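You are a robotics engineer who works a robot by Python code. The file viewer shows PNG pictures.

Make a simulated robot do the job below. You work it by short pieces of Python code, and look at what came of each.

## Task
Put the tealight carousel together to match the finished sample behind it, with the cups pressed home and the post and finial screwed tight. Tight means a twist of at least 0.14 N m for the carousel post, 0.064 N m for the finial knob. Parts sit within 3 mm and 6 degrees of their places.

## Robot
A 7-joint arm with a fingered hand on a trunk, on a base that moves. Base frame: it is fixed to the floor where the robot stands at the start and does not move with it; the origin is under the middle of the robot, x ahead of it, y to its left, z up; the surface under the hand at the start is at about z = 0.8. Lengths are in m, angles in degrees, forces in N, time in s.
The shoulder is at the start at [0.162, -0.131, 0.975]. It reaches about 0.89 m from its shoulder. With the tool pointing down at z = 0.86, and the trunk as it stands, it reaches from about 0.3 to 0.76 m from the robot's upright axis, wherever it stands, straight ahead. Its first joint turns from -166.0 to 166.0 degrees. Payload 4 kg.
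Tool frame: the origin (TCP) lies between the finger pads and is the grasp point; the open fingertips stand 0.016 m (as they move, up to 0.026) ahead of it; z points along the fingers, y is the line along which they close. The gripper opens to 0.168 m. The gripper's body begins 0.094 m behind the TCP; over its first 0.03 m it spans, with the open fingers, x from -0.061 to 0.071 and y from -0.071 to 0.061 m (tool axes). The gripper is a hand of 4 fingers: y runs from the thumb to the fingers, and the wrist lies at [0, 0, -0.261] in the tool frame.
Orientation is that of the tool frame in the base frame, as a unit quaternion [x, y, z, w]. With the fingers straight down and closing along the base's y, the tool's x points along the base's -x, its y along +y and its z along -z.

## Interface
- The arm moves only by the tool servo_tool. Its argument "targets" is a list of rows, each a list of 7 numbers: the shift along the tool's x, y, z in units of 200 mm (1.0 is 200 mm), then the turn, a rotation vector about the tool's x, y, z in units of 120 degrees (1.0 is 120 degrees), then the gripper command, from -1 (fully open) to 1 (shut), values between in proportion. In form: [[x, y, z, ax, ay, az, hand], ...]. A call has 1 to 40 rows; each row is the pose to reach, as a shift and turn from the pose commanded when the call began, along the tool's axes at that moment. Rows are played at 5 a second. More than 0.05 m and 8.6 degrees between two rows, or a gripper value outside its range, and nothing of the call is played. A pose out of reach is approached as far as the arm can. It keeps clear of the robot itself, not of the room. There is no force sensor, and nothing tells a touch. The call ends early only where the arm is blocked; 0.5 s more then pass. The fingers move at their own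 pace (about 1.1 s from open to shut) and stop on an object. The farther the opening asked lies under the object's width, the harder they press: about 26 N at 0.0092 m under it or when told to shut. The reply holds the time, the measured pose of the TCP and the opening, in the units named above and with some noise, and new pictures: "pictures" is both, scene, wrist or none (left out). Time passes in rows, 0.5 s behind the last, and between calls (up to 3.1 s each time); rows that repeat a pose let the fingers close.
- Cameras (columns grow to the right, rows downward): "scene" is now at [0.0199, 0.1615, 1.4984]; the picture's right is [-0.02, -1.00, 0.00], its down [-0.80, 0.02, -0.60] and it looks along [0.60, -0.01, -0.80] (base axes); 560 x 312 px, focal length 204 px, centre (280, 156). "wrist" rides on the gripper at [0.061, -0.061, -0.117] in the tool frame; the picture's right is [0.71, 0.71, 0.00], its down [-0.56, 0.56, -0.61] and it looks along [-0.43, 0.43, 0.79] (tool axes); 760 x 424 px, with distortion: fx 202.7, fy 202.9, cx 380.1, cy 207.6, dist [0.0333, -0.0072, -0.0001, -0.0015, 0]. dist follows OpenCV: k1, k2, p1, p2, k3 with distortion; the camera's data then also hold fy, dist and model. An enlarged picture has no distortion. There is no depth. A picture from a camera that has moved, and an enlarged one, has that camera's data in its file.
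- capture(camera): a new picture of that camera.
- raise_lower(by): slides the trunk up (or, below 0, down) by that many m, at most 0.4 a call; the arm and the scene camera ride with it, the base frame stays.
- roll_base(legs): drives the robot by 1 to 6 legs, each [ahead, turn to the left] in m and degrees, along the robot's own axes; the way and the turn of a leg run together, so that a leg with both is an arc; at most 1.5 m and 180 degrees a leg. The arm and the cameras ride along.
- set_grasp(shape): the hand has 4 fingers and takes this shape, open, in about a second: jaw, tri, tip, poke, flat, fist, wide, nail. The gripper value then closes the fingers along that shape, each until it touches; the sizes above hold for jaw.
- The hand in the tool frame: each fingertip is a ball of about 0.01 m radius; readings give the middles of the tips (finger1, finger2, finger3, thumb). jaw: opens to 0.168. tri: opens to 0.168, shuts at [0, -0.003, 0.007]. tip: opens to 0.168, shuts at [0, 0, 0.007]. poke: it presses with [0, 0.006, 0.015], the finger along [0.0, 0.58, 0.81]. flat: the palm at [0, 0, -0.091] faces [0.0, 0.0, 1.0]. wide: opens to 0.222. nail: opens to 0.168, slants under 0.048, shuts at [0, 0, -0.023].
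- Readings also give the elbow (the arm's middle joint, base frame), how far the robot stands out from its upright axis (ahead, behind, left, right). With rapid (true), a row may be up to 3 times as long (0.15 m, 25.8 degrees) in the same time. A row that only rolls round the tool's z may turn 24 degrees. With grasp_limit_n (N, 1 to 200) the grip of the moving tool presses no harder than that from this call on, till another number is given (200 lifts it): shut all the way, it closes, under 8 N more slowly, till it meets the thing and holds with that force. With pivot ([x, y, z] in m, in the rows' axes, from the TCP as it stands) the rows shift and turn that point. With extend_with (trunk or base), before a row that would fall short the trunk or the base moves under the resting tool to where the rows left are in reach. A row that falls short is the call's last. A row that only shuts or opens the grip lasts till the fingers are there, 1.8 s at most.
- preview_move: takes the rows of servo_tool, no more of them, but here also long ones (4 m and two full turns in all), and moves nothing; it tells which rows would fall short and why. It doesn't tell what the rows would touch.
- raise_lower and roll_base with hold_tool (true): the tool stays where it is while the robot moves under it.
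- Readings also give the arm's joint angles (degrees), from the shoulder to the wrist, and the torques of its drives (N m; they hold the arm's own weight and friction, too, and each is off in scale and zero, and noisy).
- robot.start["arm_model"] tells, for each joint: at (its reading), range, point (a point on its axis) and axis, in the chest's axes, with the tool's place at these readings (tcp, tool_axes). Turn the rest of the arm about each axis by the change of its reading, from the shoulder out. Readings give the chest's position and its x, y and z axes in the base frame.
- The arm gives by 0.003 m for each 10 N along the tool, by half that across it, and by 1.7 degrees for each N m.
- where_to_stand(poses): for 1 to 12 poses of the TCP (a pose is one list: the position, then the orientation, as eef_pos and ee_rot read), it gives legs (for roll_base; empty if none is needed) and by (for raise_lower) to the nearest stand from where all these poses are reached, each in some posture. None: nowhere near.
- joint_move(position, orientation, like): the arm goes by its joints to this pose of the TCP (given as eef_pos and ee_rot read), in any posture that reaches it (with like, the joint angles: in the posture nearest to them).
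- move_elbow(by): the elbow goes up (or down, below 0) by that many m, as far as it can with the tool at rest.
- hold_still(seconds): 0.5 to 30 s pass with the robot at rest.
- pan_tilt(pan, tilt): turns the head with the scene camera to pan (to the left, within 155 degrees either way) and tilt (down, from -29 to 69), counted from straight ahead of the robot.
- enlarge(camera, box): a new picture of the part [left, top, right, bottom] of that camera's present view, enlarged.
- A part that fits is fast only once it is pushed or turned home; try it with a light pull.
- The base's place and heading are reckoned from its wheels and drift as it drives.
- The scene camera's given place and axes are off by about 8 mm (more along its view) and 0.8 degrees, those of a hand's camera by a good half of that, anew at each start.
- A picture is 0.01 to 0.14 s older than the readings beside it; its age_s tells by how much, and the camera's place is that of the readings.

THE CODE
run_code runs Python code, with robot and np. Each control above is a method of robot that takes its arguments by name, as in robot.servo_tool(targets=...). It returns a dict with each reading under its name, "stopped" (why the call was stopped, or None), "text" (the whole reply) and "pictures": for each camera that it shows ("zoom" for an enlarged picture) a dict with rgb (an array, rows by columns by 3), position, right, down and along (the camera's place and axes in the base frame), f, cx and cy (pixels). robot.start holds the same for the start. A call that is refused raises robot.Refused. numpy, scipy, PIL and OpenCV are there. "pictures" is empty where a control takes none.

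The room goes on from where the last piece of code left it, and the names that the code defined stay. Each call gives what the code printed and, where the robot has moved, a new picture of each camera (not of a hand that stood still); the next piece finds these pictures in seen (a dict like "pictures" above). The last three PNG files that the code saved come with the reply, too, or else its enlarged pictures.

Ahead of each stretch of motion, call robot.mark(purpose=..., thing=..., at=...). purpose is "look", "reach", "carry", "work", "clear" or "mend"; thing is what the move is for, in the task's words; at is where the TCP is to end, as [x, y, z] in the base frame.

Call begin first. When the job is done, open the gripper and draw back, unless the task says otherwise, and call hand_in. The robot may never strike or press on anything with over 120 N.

Request:
begin()

```text
The code runs in /workdir/runs/start0.
time: 0.0
eef_pos: [0.3852, -0.0315, 1.0929]
ee_rot: [0.0, 1.0, 0.0, 0.0]
finger_gap: 0.1683
shape: jaw
fingertips: [[0.0927, 0.0001, 0.0067], [0.0, 0.093, 0.0064], [-0.0922, 0.0004, 0.0074], [0.0, -0.0932, 0.0073]]
joint angles: [52.2, -61.9, -11.7, 101.7, -54.2, 90.0, -26.1]
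joint torques: [0.44, -0.02, -5.03, -5.57, -0.01, 0.05, -0.02]
elbow: [0.1414, -0.135, 1.3188]
trunk travel left (down, up): [-0.539, 0.051]
robot x, y, heading: [0.0025, 0.0016, -0.2]
stands out: [0.49, 0.255, 0.267, 0.267]
chest position: [0.0005, 0.0003, 1.0542]
chest axes: [[1.0, 0.0, 0.0], [0.0, 1.0, 0.0], [0.0, 0.0, 1.0]]
head pan, tilt: [-1.1, 53.4]
at 0 s; pictures: scene, wrist
```

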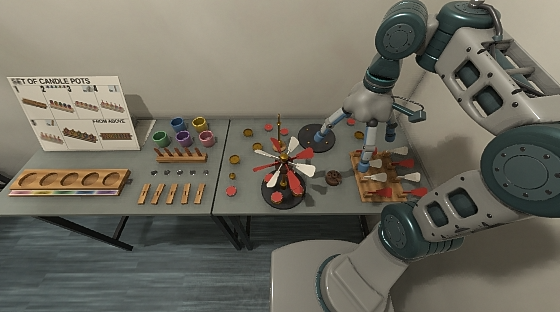

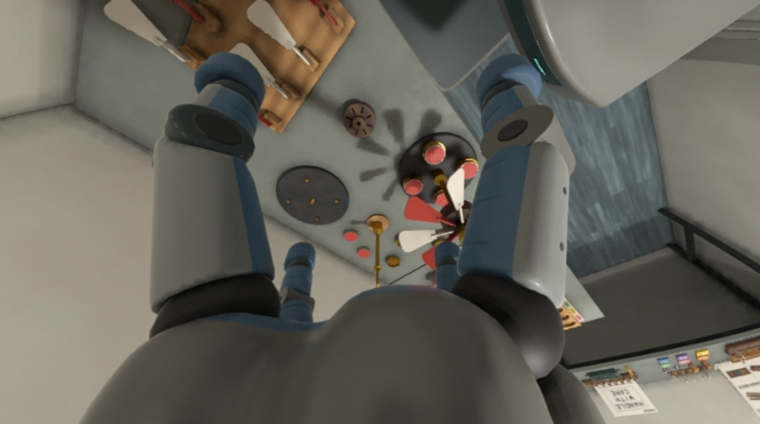

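```python
print(robot.start.keys())
print(robot.start['text'] if 'text' in robot.start else '')
print(robot.start['arm_model'])
import PIL.Image as I
def sv(p,name):
    I.fromarray(np.asarray(p['rgb']).astype('uint8')).save(name)
r=robot.enlarge(camera='scene',box=[210,100,330,220]); sv(r['pictures']['zoom'],'a.png')
print({k:v for k,v in r['pictures']['zoom'].items() if k!='rgb'}, r['pictures']['zoom']['rgb'].shape)
r=robot.enlarge(camera='scene',box=[290,110,440,220]); sv(r['pictures']['zoom'],'b.png')
r=robot.enlarge(camera='scene',box=[0,60,220,220]); sv(r['pictures']['zoom'],'c.png')
```

```text
dict_keys(['stopped', 'text', 'time', 'eef_pos', 'ee_rot', 'finger_gap', 'shape', 'fingertips', 'joint angles', 'joint torques', 'elbow', 'trunk travel left (down, up)', 'robot x, y, heading', 'stands out', 'chest position', 'chest axes', 'head pan, tilt', 'pictures', 'arm_model'])
time: 0.0
eef_pos: [0.3852, -0.0315, 1.0929]
ee_rot: [0.0, 1.0, 0.0, 0.0]
finger_gap: 0.1683
shape: jaw
fingertips: [[0.0927, 0.0001, 0.0067], [0.0, 0.093, 0.0064], [-0.0922, 0.0004, 0.0074], [0.0, -0.0932, 0.0073]]
joint angles: [52.2, -61.9, -11.7, 101.7, -54.2, 90.0, -26.1]
joint torques: [0.44, -0.02, -5.03, -5.57, -0.01, 0.05, -0.02]
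elbow: [0.1414, -0.135, 1.3188]
trunk travel left (down, up): [-0.539, 0.051]
robot x, y, heading: [0.0025, 0.0016, -0.2]
stands out: [0.49, 0.255, 0.267, 0.267]
chest position: [0.0005, 0.0003, 1.0542]
chest axes: [[1.0, 0.0, 0.0], [0.0, 1.0, 0.0], [0.0, 0.0, 1.0]]
head pan, tilt: [-1.1, 53.4]
{'at': [52.24, -61.91, -11.7, 101.7, -54.2, 90.0, -26.14], 'range': [[-164.0, 164.0], [-135.0, 135.0], [-84.0, 118.0], [2.0, 147.0], [-84.0, 84.0], [-115.0, 115.0], [-172.0, 172.0]], 'point': [[0.06, 0.0, -0.1597], [0.1617, -0.1312, -0.0797], [0.1617, -0.1312, 0.0001], [0.1439, -0.1343, 0.2642], [0.3524, -0.0987, 0.3001], [0.3854, -0.0315, 0.3001], [0.3854, -0.0315, 0.2301]], 'axis': [[0.0, 0.0, -1.0], [0.0, 0.0, -1.0], [-0.168, 0.9858, 0.0], [-0.168, 0.9858, 0.0], [0.0, 0.0, -1.0], [-0.8978, 0.4405, 0.0], [0.0, 0.0, -1.0]], 'slides': [False, False, False, False, False, False, False], 'tcp': [0.3854, -0.0315, 0.0393], 'tool_axes': [[-1.0, -0.0001, 0.0], [-0.0001, 1.0, 0.0], [0.0, 0.0, -1.0]]}
{'position': array([0.0199, 0.1615, 1.4984]), 'right': array([-0.0195, -0.9998,  0.    ]), 'down': array([-0.8027,  0.0157, -0.5962]), 'along': array([ 0.5961, -0.0116, -0.8028]), 'f': 529.6, 'cx': 306.0, 'cy': 145.6, 'age_s': 0.025} (312, 560, 3)
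at 0 s; pictures: a.png, b.png, c.png
```

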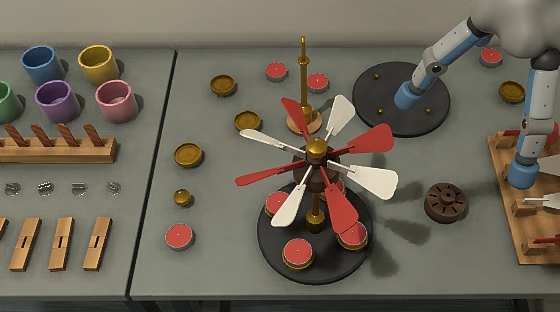

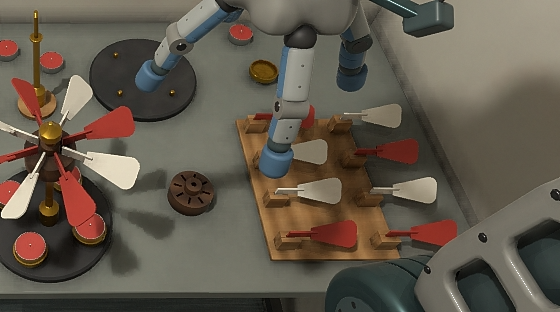

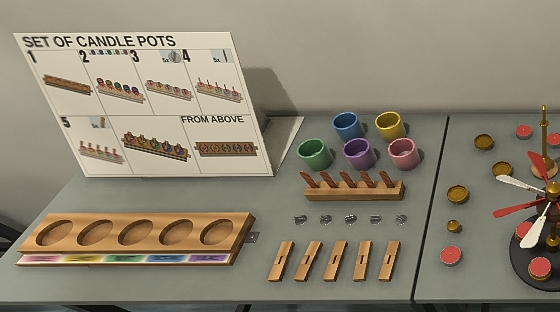

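```python
def zoom(cam,box,name,scale=1):
    r=robot.enlarge(camera=cam,box=box); p=r['pictures']['zoom']
    im=I.fromarray(np.asarray(p['rgb']).astype('uint8'))
    if scale!=1: im=im.resize((int(im.width*scale),int(im.height*scale)),I.LANCZOS)
    im.save(name); return p
za=zoom('scene',[220,105,313,157],'a.png',2)
zb=zoom('scene',[220,145,335,212],'b.png',2)
zc=zoom('scene',[285,110,378,162],'c.png',2)
```

```text
at 0 s; pictures: a.png, b.png, c.png
```

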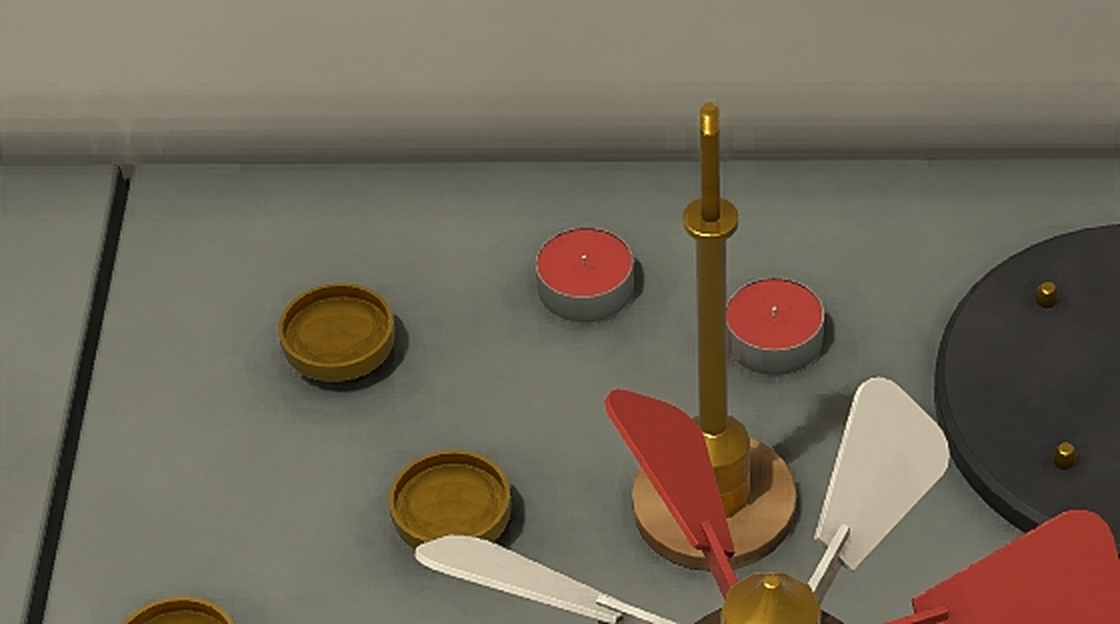

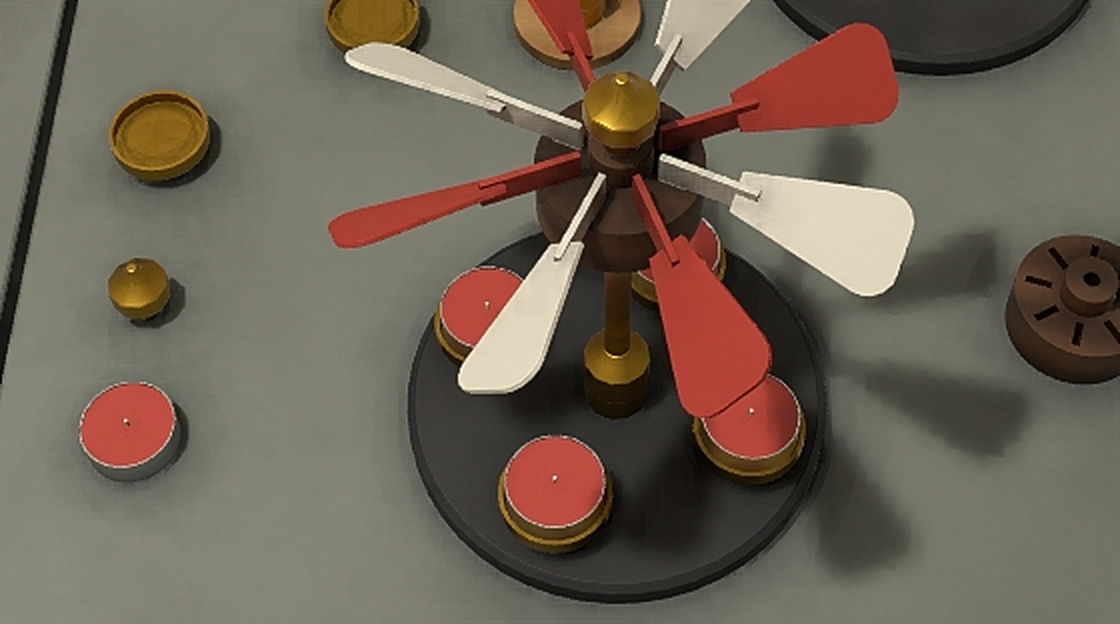

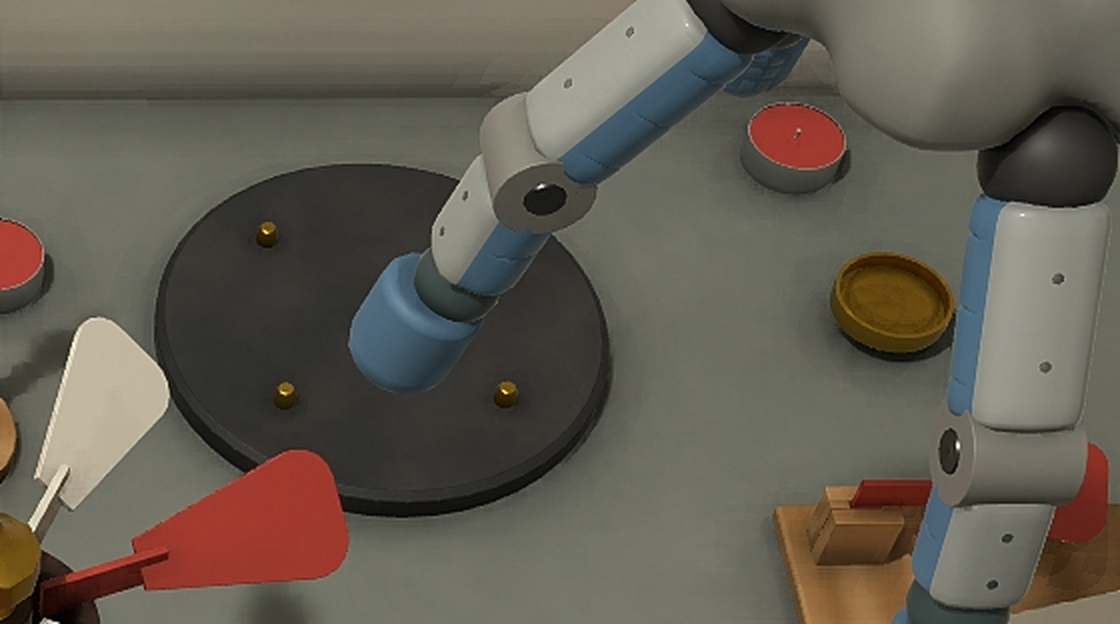

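```python
zd=zoom('scene',[340,140,440,205],'a.png',2)
ze=zoom('wrist',[260,140,400,260],'b.png',1.6)
zf=zoom('wrist',[150,0,400,150],'c.png',1.6)
print({k:v for k,v in robot.start['pictures']['wrist'].items() if k!='rgb'})
```

```text
{'position': array([ 0.3248, -0.0916,  1.2096]), 'right': array([-0.7069,  0.7074,  0.0014]), 'down': array([0.5578, 0.5562, 0.6162]), 'along': array([ 0.435 ,  0.4364, -0.7877]), 'f': 202.7, 'cx': 380.1, 'cy': 207.6, 'fy': 202.9, 'dist': array([ 0.0333, -0.0072, -0.0001, -0.0015,  0.    ]), 'model': 'radial', 'age_s': 0.02}
at 0 s; pictures: a.png, b.png, c.png
```

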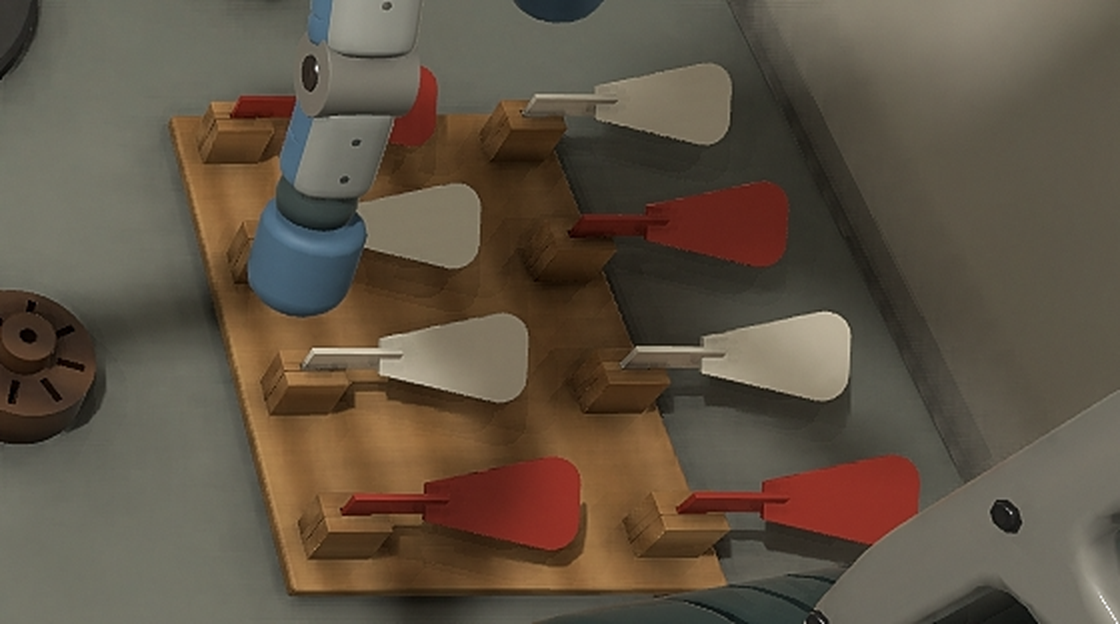

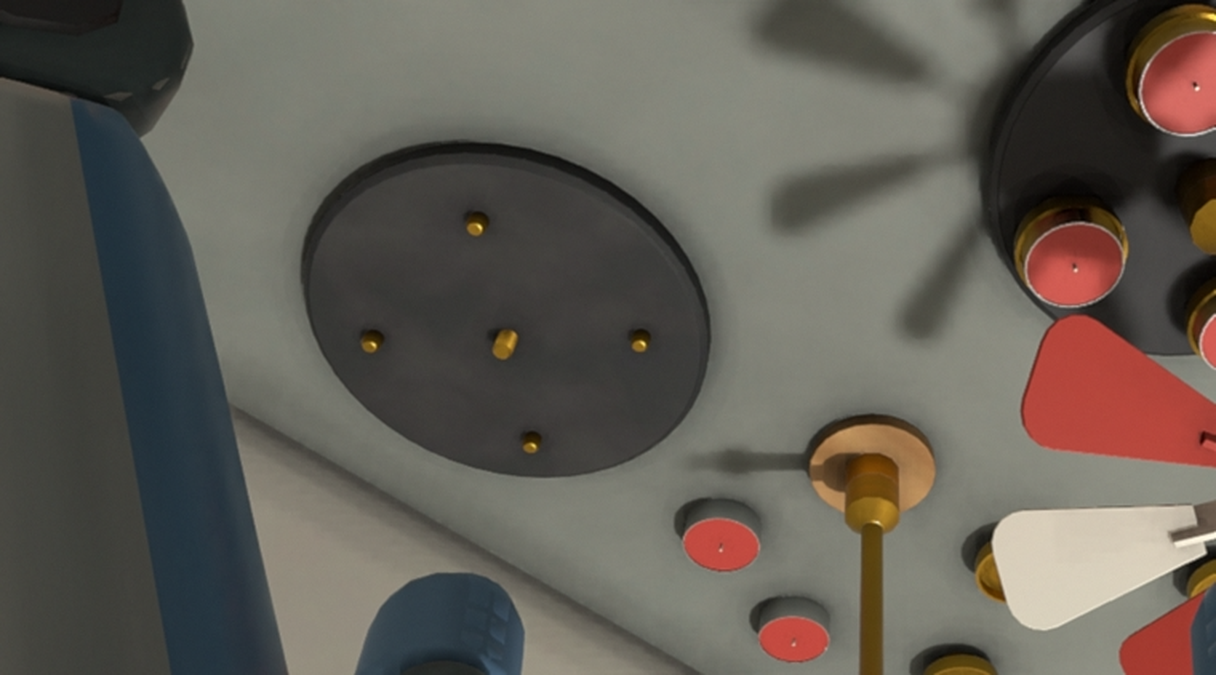

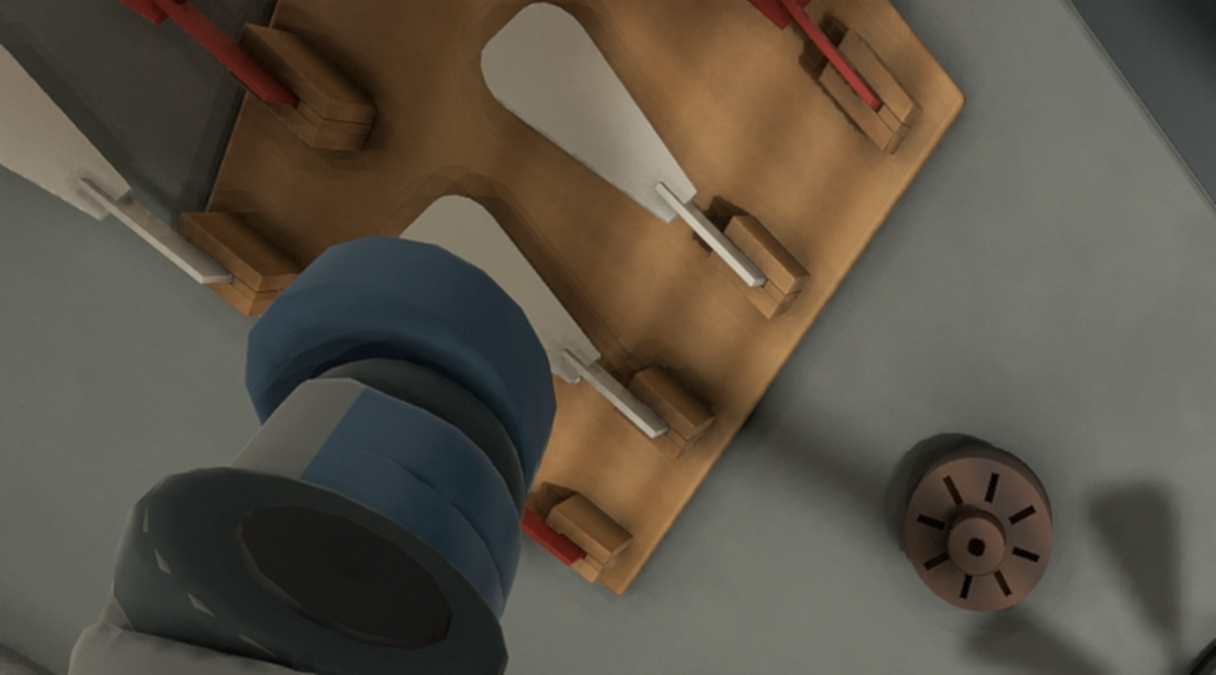

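```python
import cv2, pickle, time
from scipy.spatial.transform import Rotation as Rot
from scipy.optimize import least_squares
import PIL.ImageDraw as D
np.set_printoptions(precision=4,suppress=True,linewidth=160)
LOG=[]
def grab(cam,box,name=None,scale=1,tag=None):
    r=robot.enlarge(camera=cam,box=[int(round(b)) for b in box]); p=dict(r['pictures']['zoom'])
    p['cam']=cam; p['box']=box
    p['state']={k:v for k,v in r.items() if k not in('pictures','text')}
    p['id']=len(LOG); LOG.append(p)
    if name:
        im=I.fromarray(np.asarray(p['rgb']).astype('uint8'))
        if scale!=1: im=im.resize((int(im.width*scale),int(im.height*scale)),I.LANCZOS)
        im.save(name)
    return p
p=grab('scene',[285,110,378,162])
print(p['state'], p['f'],p['cx'],p['cy'],p['rgb'].shape)
p=grab('wrist',[260,140,386,210])
print({k:v for k,v in p.items() if k not in('rgb','state')},p['rgb'].shape)
r=robot.capture(camera='wrist'); print(r.keys())
```

```text
{'stopped': None, '6.00 times; it has an f, cx and cy of its own': ''} 1222.0 -29.0 276.0 (312, 560, 3)
{'position': array([ 0.3248, -0.0916,  1.2096]), 'right': array([-0.7069,  0.7074,  0.0014]), 'down': array([0.5578, 0.5562, 0.6162]), 'along': array([ 0.435 ,  0.4364, -0.7877]), 'f': 1225.1, 'cx': 720.5, 'cy': 406.8, 'age_s': 0.02, 'cam': 'wrist', 'box': [260, 140, 386, 210], 'id': 1} (422, 760, 3)
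dict_keys(['stopped', 'text', 'taken', 'pictures'])
at 0 s; pictures: 011_zoom.png, 012_zoom.png
```

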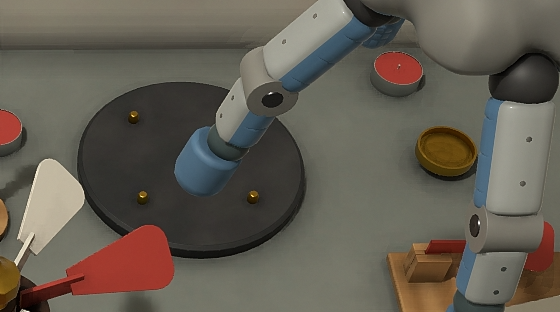

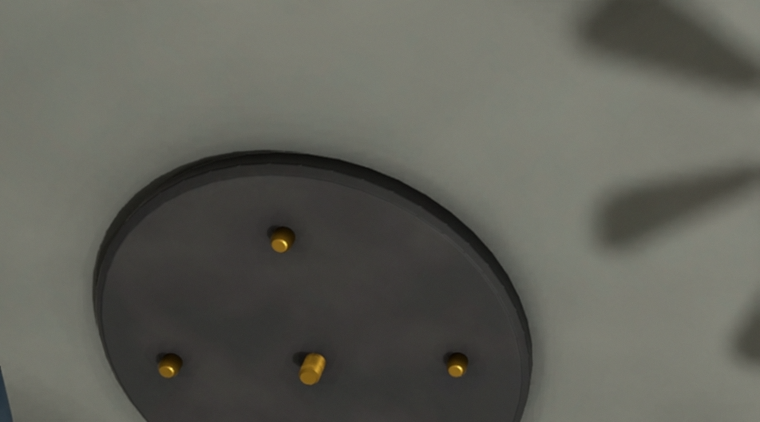

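```python
MOS={}
STATE={k:v for k,v in robot.start.items() if k not in('pictures','text','arm_model')}
def mosaic(cam,box,key,zoomf=6):
    W,H=(560,312) if cam=='scene' else (760,424)
    F=204.0*zoomf if cam=='scene' else 202.8*zoomf
    tw,th=W/zoomf,H/zoomf
    nx=max(1,int(np.ceil((box[2]-box[0]-tw)/(tw*0.85)))+1); ny=max(1,int(np.ceil((box[3]-box[1]-th)/(th*0.8)))+1)
    xs=np.linspace(box[0],max(box[0],box[2]-tw),nx); ys=np.linspace(box[1],max(box[1],box[3]-th),ny)
    tiles=[]
    for y in ys:
        for x in xs:
            x=min(max(x,0),W-np.ceil(tw)); y=min(max(y,0),H-np.ceil(th))
            r=robot.enlarge(camera=cam,box=[int(x),int(y),int(x)+int(round(tw)),int(y)+int(round(th))]); tiles.append(r['pictures']['zoom'])
    lo=np.min([[-t['cx']/t['f'],-t['cy']/t['f']] for t in tiles],0)
    hi=np.max([[(t['rgb'].shape[1]-t['cx'])/t['f'],(t['rgb'].shape[0]-t['cy'])/t['f']] for t in tiles],0)
    cx,cy=-lo*F; w,h=((hi-lo)*F).astype(int)
    acc=np.zeros((h,w,3),np.float32); wt=np.zeros((h,w),np.float32)
    for t in tiles:
        s=F/t['f']
        # pixel centres at +0.5
        M=np.array([[s,0,cx-s*t['cx']+0.5*s-0.5],[0,s,cy-s*t['cy']+0.5*s-0.5]])
        hh,ww=t['rgb'].shape[:2]
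        wy=np.minimum(np.arange(hh),np.arange(hh)[::-1])+0.01; wx=np.minimum(np.arange(ww),np.arange(ww)[::-1])+0.01
        wg=(np.minimum(wy[:,None],wx[None,:])**2).astype(np.float32)
        a=cv2.warpAffine(np.asarray(t['rgb']).astype(np.float32),M,(w,h),flags=cv2.INTER_CUBIC,borderMode=cv2.BORDER_REPLICATE)
        b=cv2.warpAffine(wg,M,(w,h))
        acc+=a*b[...,None]; wt+=b
    rgb=np.clip(acc/np.maximum(wt,1e-6)[...,None],0,255).astype('uint8')
    t=tiles[0]
    m=dict(rgb=rgb,f=F,cx=cx,cy=cy,position=np.array(t['position']),right=np.array(t['right']),down=np.array(t['down']),along=np.array(t['along']),cam=cam,state=dict(STATE),key=key)
    MOS[key]=m
    with open(f'mos_{key}.pkl','wb') as fh: pickle.dump(m,fh)
    return m
def show(m,name,box=None,scale=1,grid=50,pts=None,gain=1.0):
    if isinstance(m,str): m=MOS[m]
    rgb=m['rgb']
    if gain!=1: rgb=np.clip(255*(rgb/255.)**(1/gain),0,255).astype('uint8')
    if box is None: box=[0,0,rgb.shape[1],rgb.shape[0]]
    box=[int(b) for b in box]
    im=I.fromarray(rgb).crop(box); im=im.resize((int(im.width*scale),int(im.height*scale)),I.BICUBIC)
    d=D.Draw(im)
    if grid:
        for x in range((box[0]//grid+1)*grid,box[2],grid):
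            X=(x-box[0])*scale; d.line([X,0,X,8],fill=(0,255,255)); d.text((X+2,8),str(x),fill=(0,255,255))
        for y in range((box[1]//grid+1)*grid,box[3],grid):
            Y=(y-box[1])*scale; d.line([0,Y,8,Y],fill=(0,255,255)); d.text((10,Y-5),str(y),fill=(0,255,255))
    if pts is not None:
        for q in pts:
            X=(q[0]-box[0])*scale;Y=(q[1]-box[1])*scale
            d.ellipse([X-1,Y-1,X+1,Y+1],fill=(0,255,0))
    im.save(name)
m=mosaic('scene',[205,105,445,215],'s0'); print(m['rgb'].shape,m['cx'],m['cy'])
m=mosaic('wrist',[90,0,510,290],'w0'); print(m['rgb'].shape,m['cx'],m['cy'])
show('s0','a.png',grid=100); show('w0','b.png',scale=0.6,grid=100)
```

```text
(661, 1438, 3) 451.7381342062193 306.50081833060557
(1708, 2467, 3) 1688.8907229894396 1215.9136937520236
at 0 s; pictures: a.png, b.png
```

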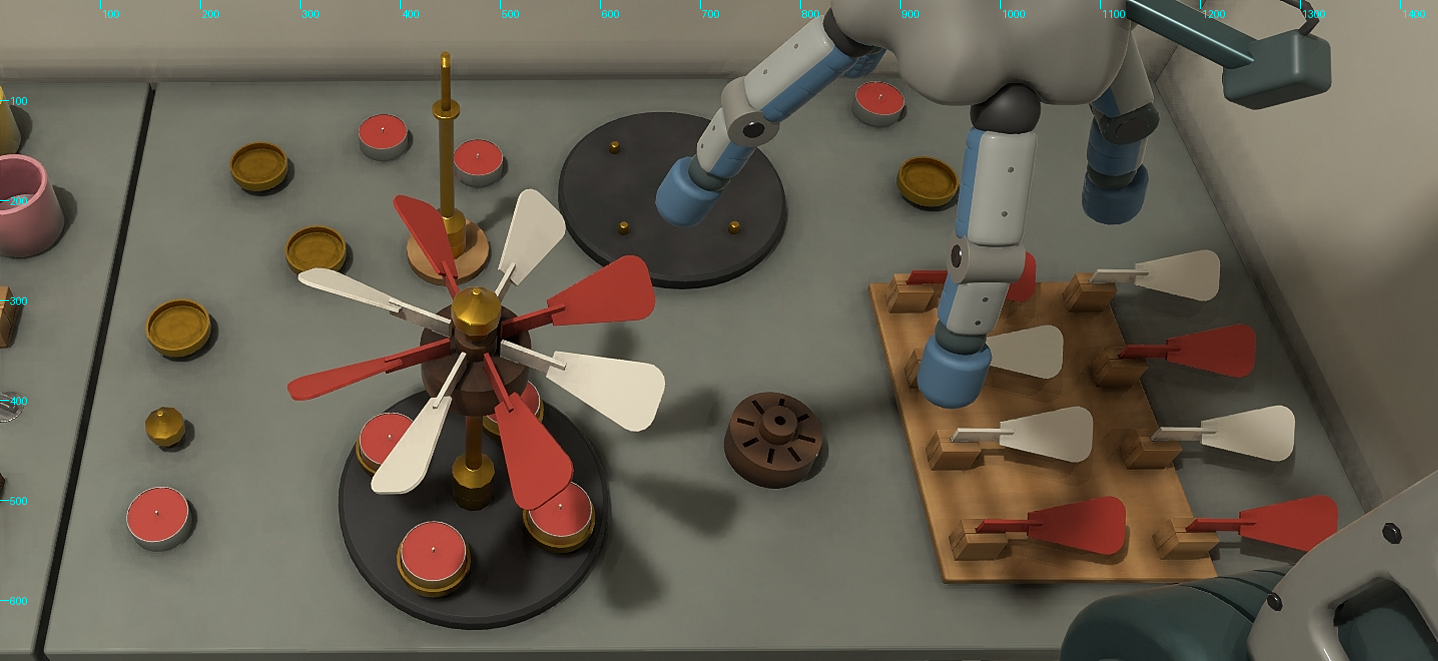

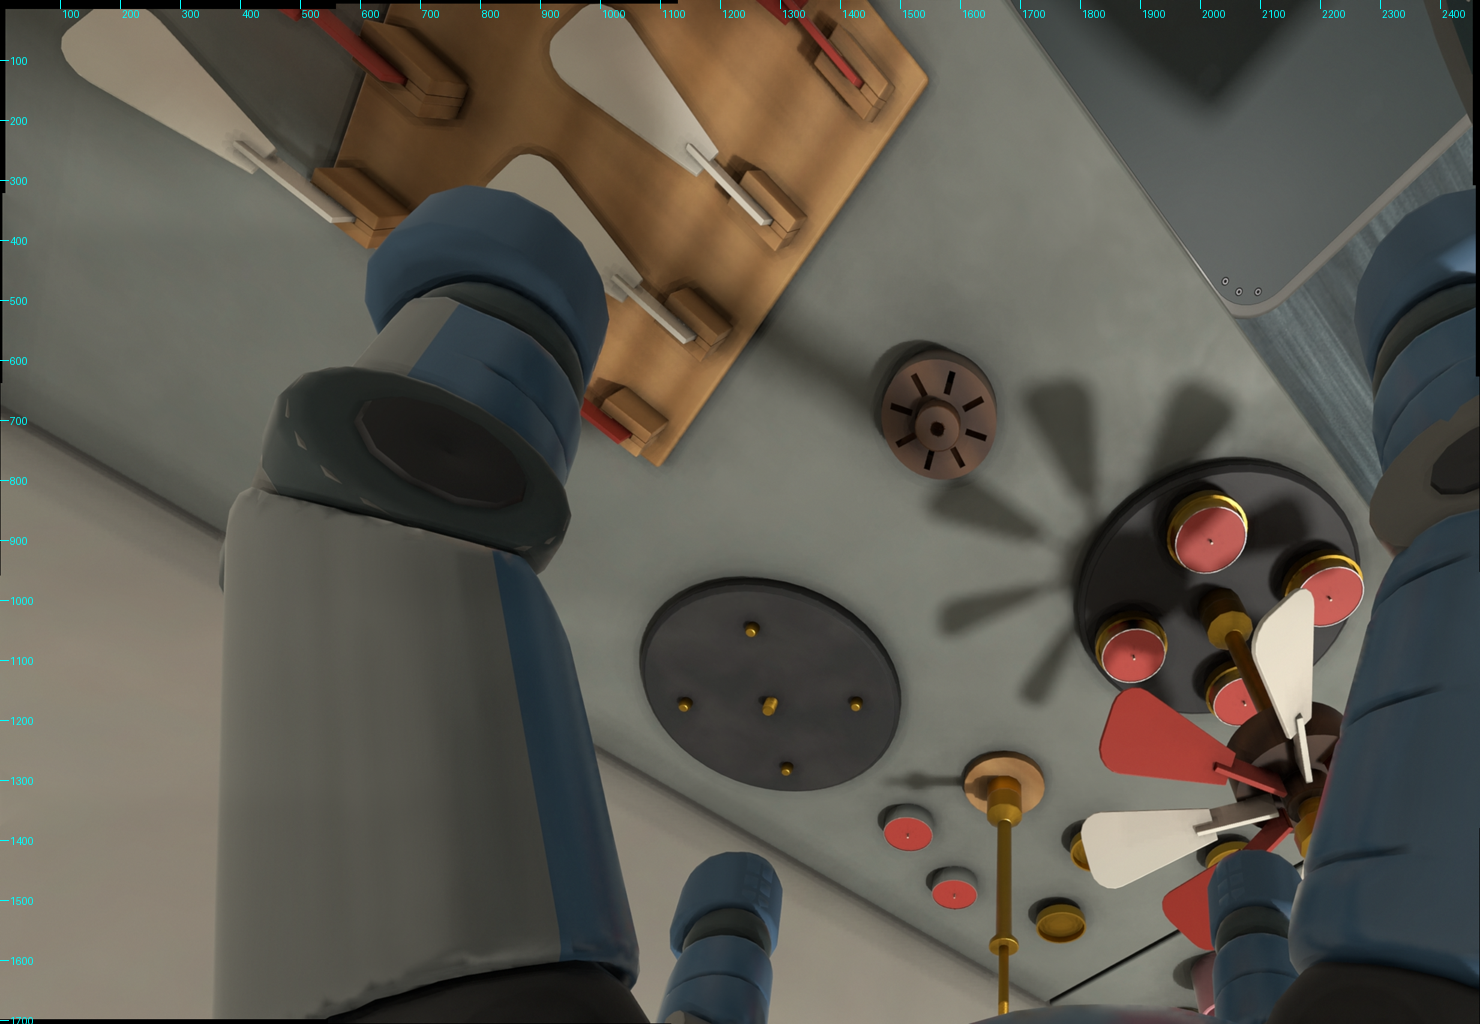

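```python
def ray(m,uv):
    if isinstance(m,str): m=MOS[m]
    d=m['along']+m['right']*(uv[0]-m['cx'])/m['f']+m['down']*(uv[1]-m['cy'])/m['f']
    return m['position'],d/np.linalg.norm(d)
def proj(m,P):
    if isinstance(m,str): m=MOS[m]
    d=np.asarray(P,float)-m['position']; z=d@m['along']
    return np.stack([m['cx']+m['f']*(d@m['right'])/z,m['cy']+m['f']*(d@m['down'])/z],-1)
def onz(m,uv,z):
    o,d=ray(m,uv); return o+d*(z-o[2])/d[2]
def tri(obs):
    A=np.zeros((3,3));b=np.zeros(3);R=[]
    for m,uv in obs:
        o,d=ray(m,uv);M=np.eye(3)-np.outer(d,d);A+=M;b+=M@o;R.append((o,M))
    P=np.linalg.solve(A,b); return P,[round(1000*np.linalg.norm(M@(P-o)),1) for o,M in R]
show('s0','a.png',[330,30,850,300],3,grid=20); show('w0','b.png',[1050,1000,1850,1708],1.7,grid=50); show('w0','c.png',[1000,0,1700,850],1.4,grid=50)
```

```text
at 0 s; pictures: a.png, b.png, c.png
```

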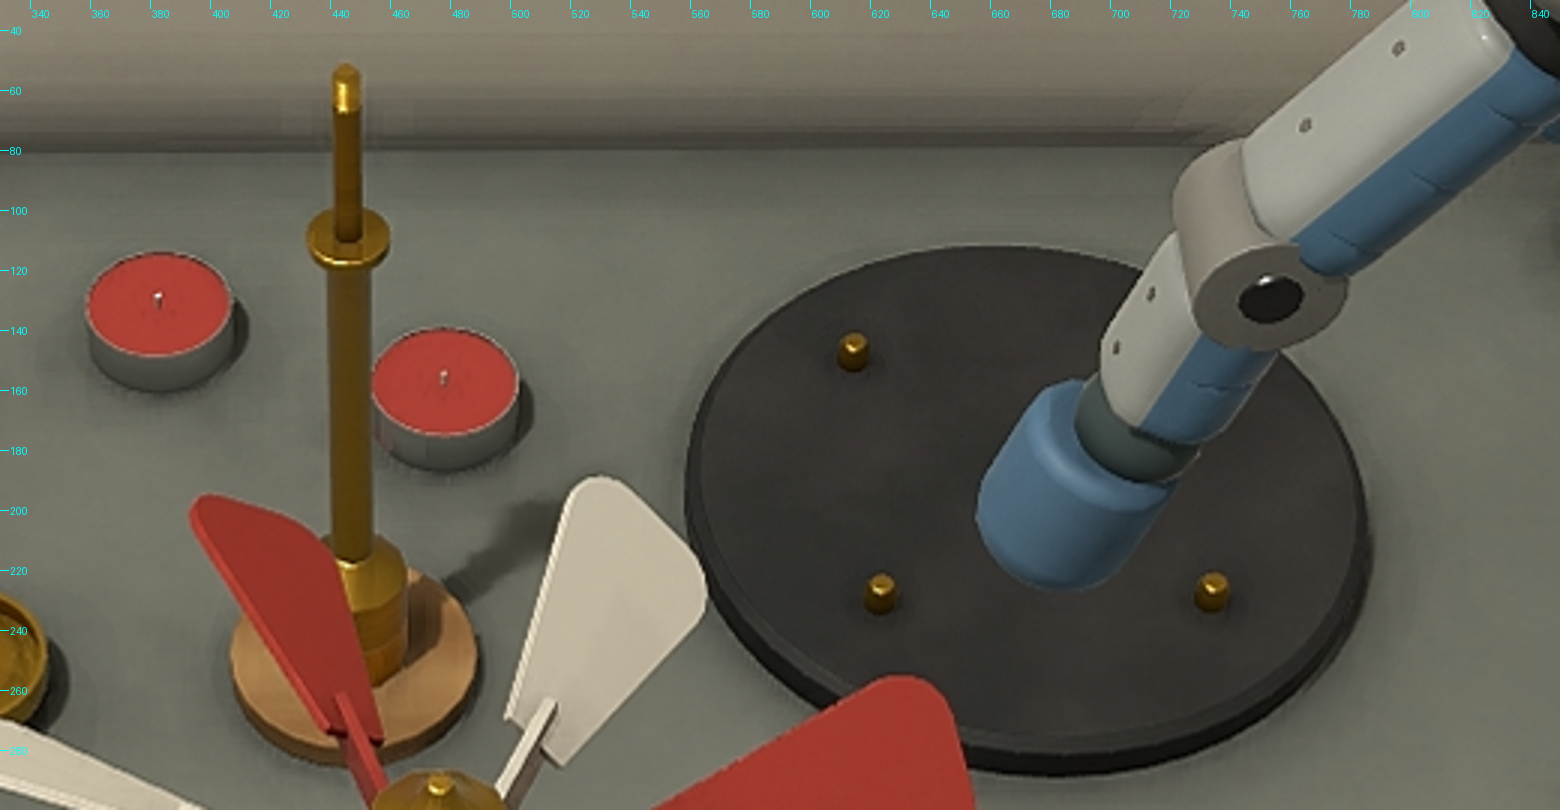

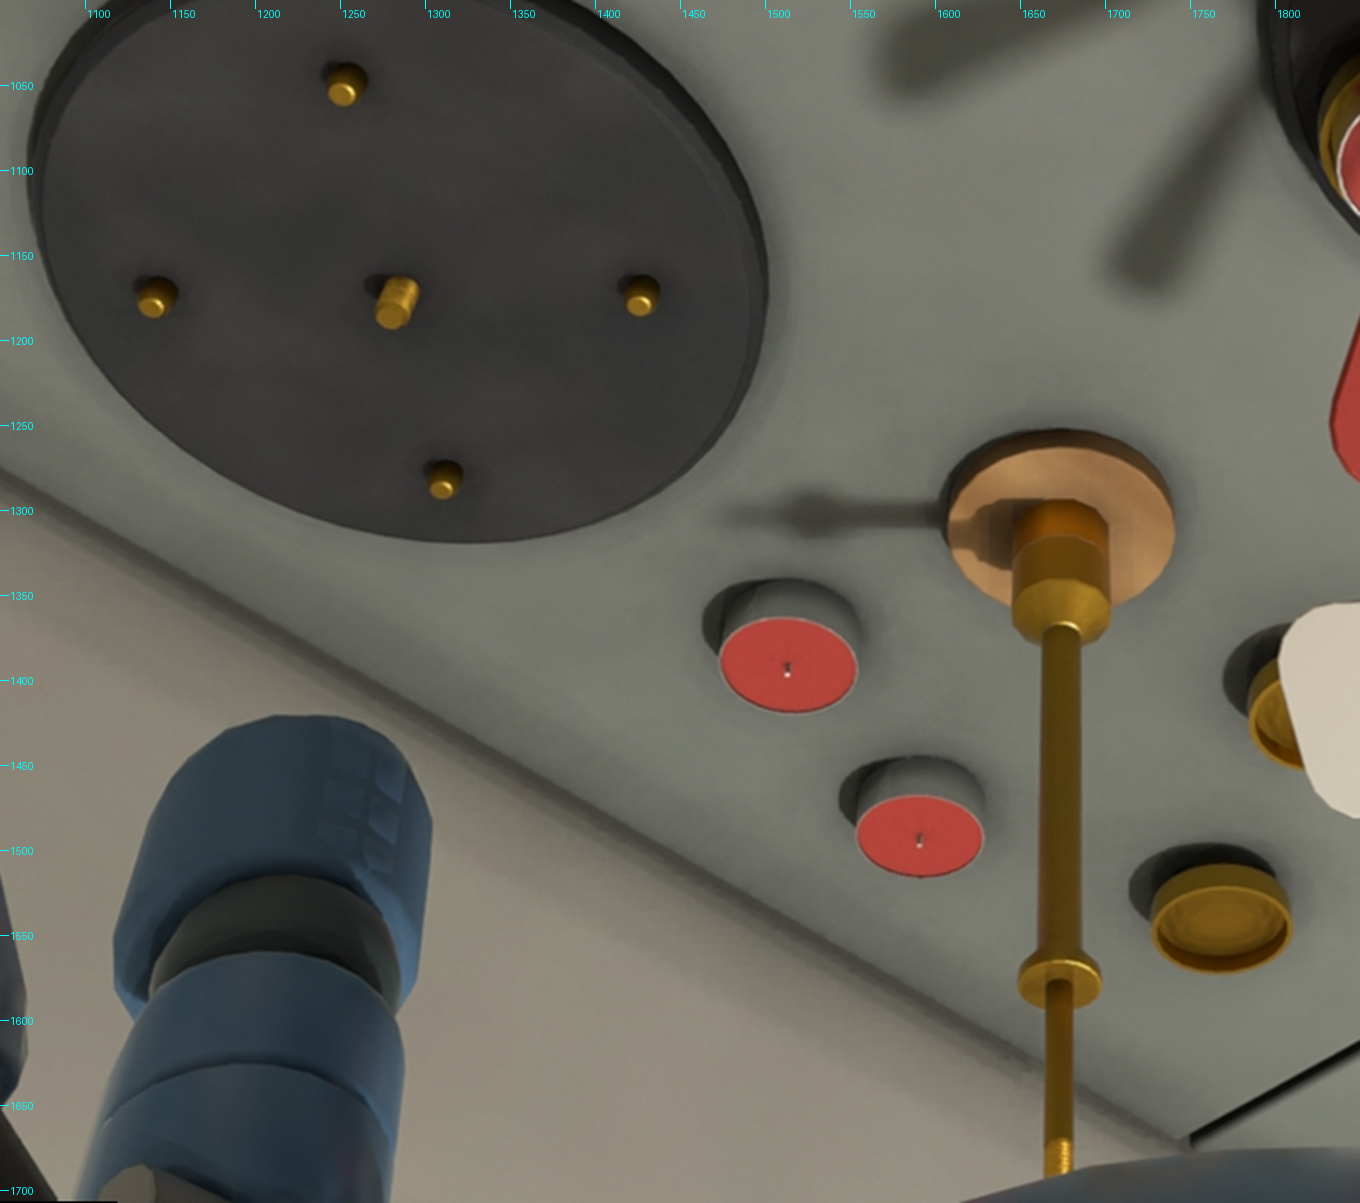

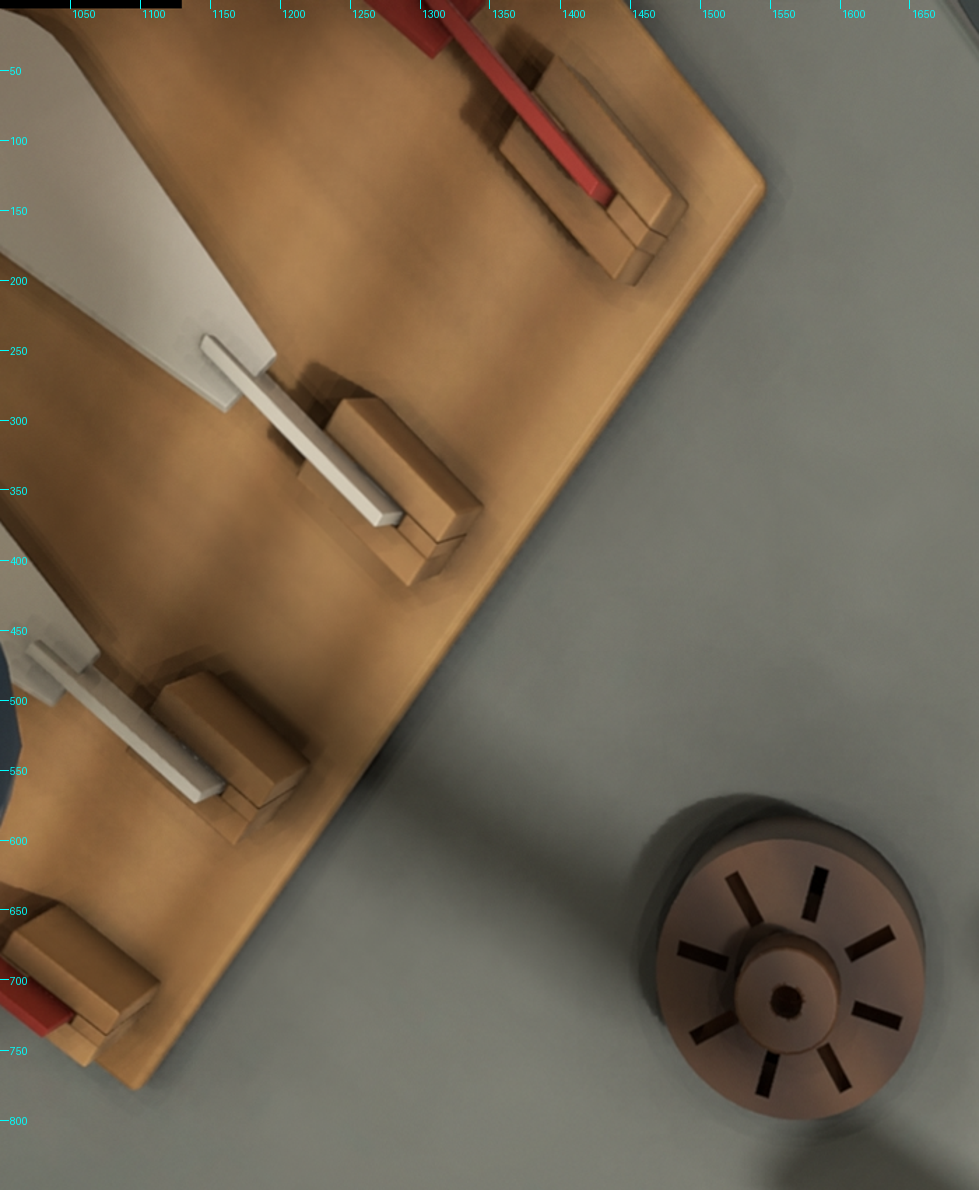

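```python
F0={
'pegNL':[('s0',(623.3,224.3)),('w0',(1425.5,1178.5))],
'pegNR':[('s0',(734,223.7)),('w0',(1251,1054.5))],
'pegFL':[('s0',(614.3,144)),('w0',(1309.5,1286.5))],
'wickA':[('s0',(477.7,154.3)),('w0',(1513,1396))],
'wickB':[('s0',(382.7,128.3)),('w0',(1590.5,1496.5))],
'hubtop':[('s0',(779.5,421)),('w0',(1561.5,715))],
'rackNL':[('s0',(945,579)),('w0',(1544,135))],
'rackFL':[('s0',(870,283)),('w0',(1096,776))],
'collar':[('s0',(446,108.5)),('w0',(1673,1579))],
'swick1':[('s0',(433.5,549.5)),('w0',(2216,998))],
'swick2':[('s0',(560.5,506)),('w0',(2019,903))],
}
for k,v in F0.items(): print(k,*tri(v))
show('s0','a.png',[690,260,1200,620],3,grid=20); show('s0','b.png',[110,130,700,640],2.3,grid=20); show('w0','c.png',[1750,750,2350,1500],1.6,grid=50)
```

```text
pegNL [0.5837 0.0296 0.8386] [np.float64(3.0), np.float64(3.0)]
pegNR [ 0.5796 -0.0473  0.8432] [np.float64(3.7), np.float64(3.7)]
pegFL [0.6571 0.0287 0.8429] [np.float64(2.2), np.float64(2.2)]
wickA [0.6535 0.13   0.8373] [np.float64(1.9), np.float64(1.9)]
wickB [0.6818 0.2009 0.8365] [np.float64(1.2), np.float64(1.2)]
hubtop [ 0.4185 -0.0479  0.8433] [np.float64(5.4), np.float64(5.4)]
rackNL [ 0.3283 -0.1397  0.8019] [np.float64(6.0), np.float64(6.0)]
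rackFL [ 0.5348 -0.1346  0.8324] [np.float64(5.4), np.float64(5.4)]
collar [0.577  0.1543 0.9583] [np.float64(1.4), np.float64(1.4)]
swick1 [0.3338 0.1678 0.844 ] [np.float64(3.5), np.float64(3.5)]
swick2 [0.3599 0.0924 0.8456] [np.float64(4.0), np.float64(4.0)]
at 0 s; pictures: a.png, b.png, c.png
```

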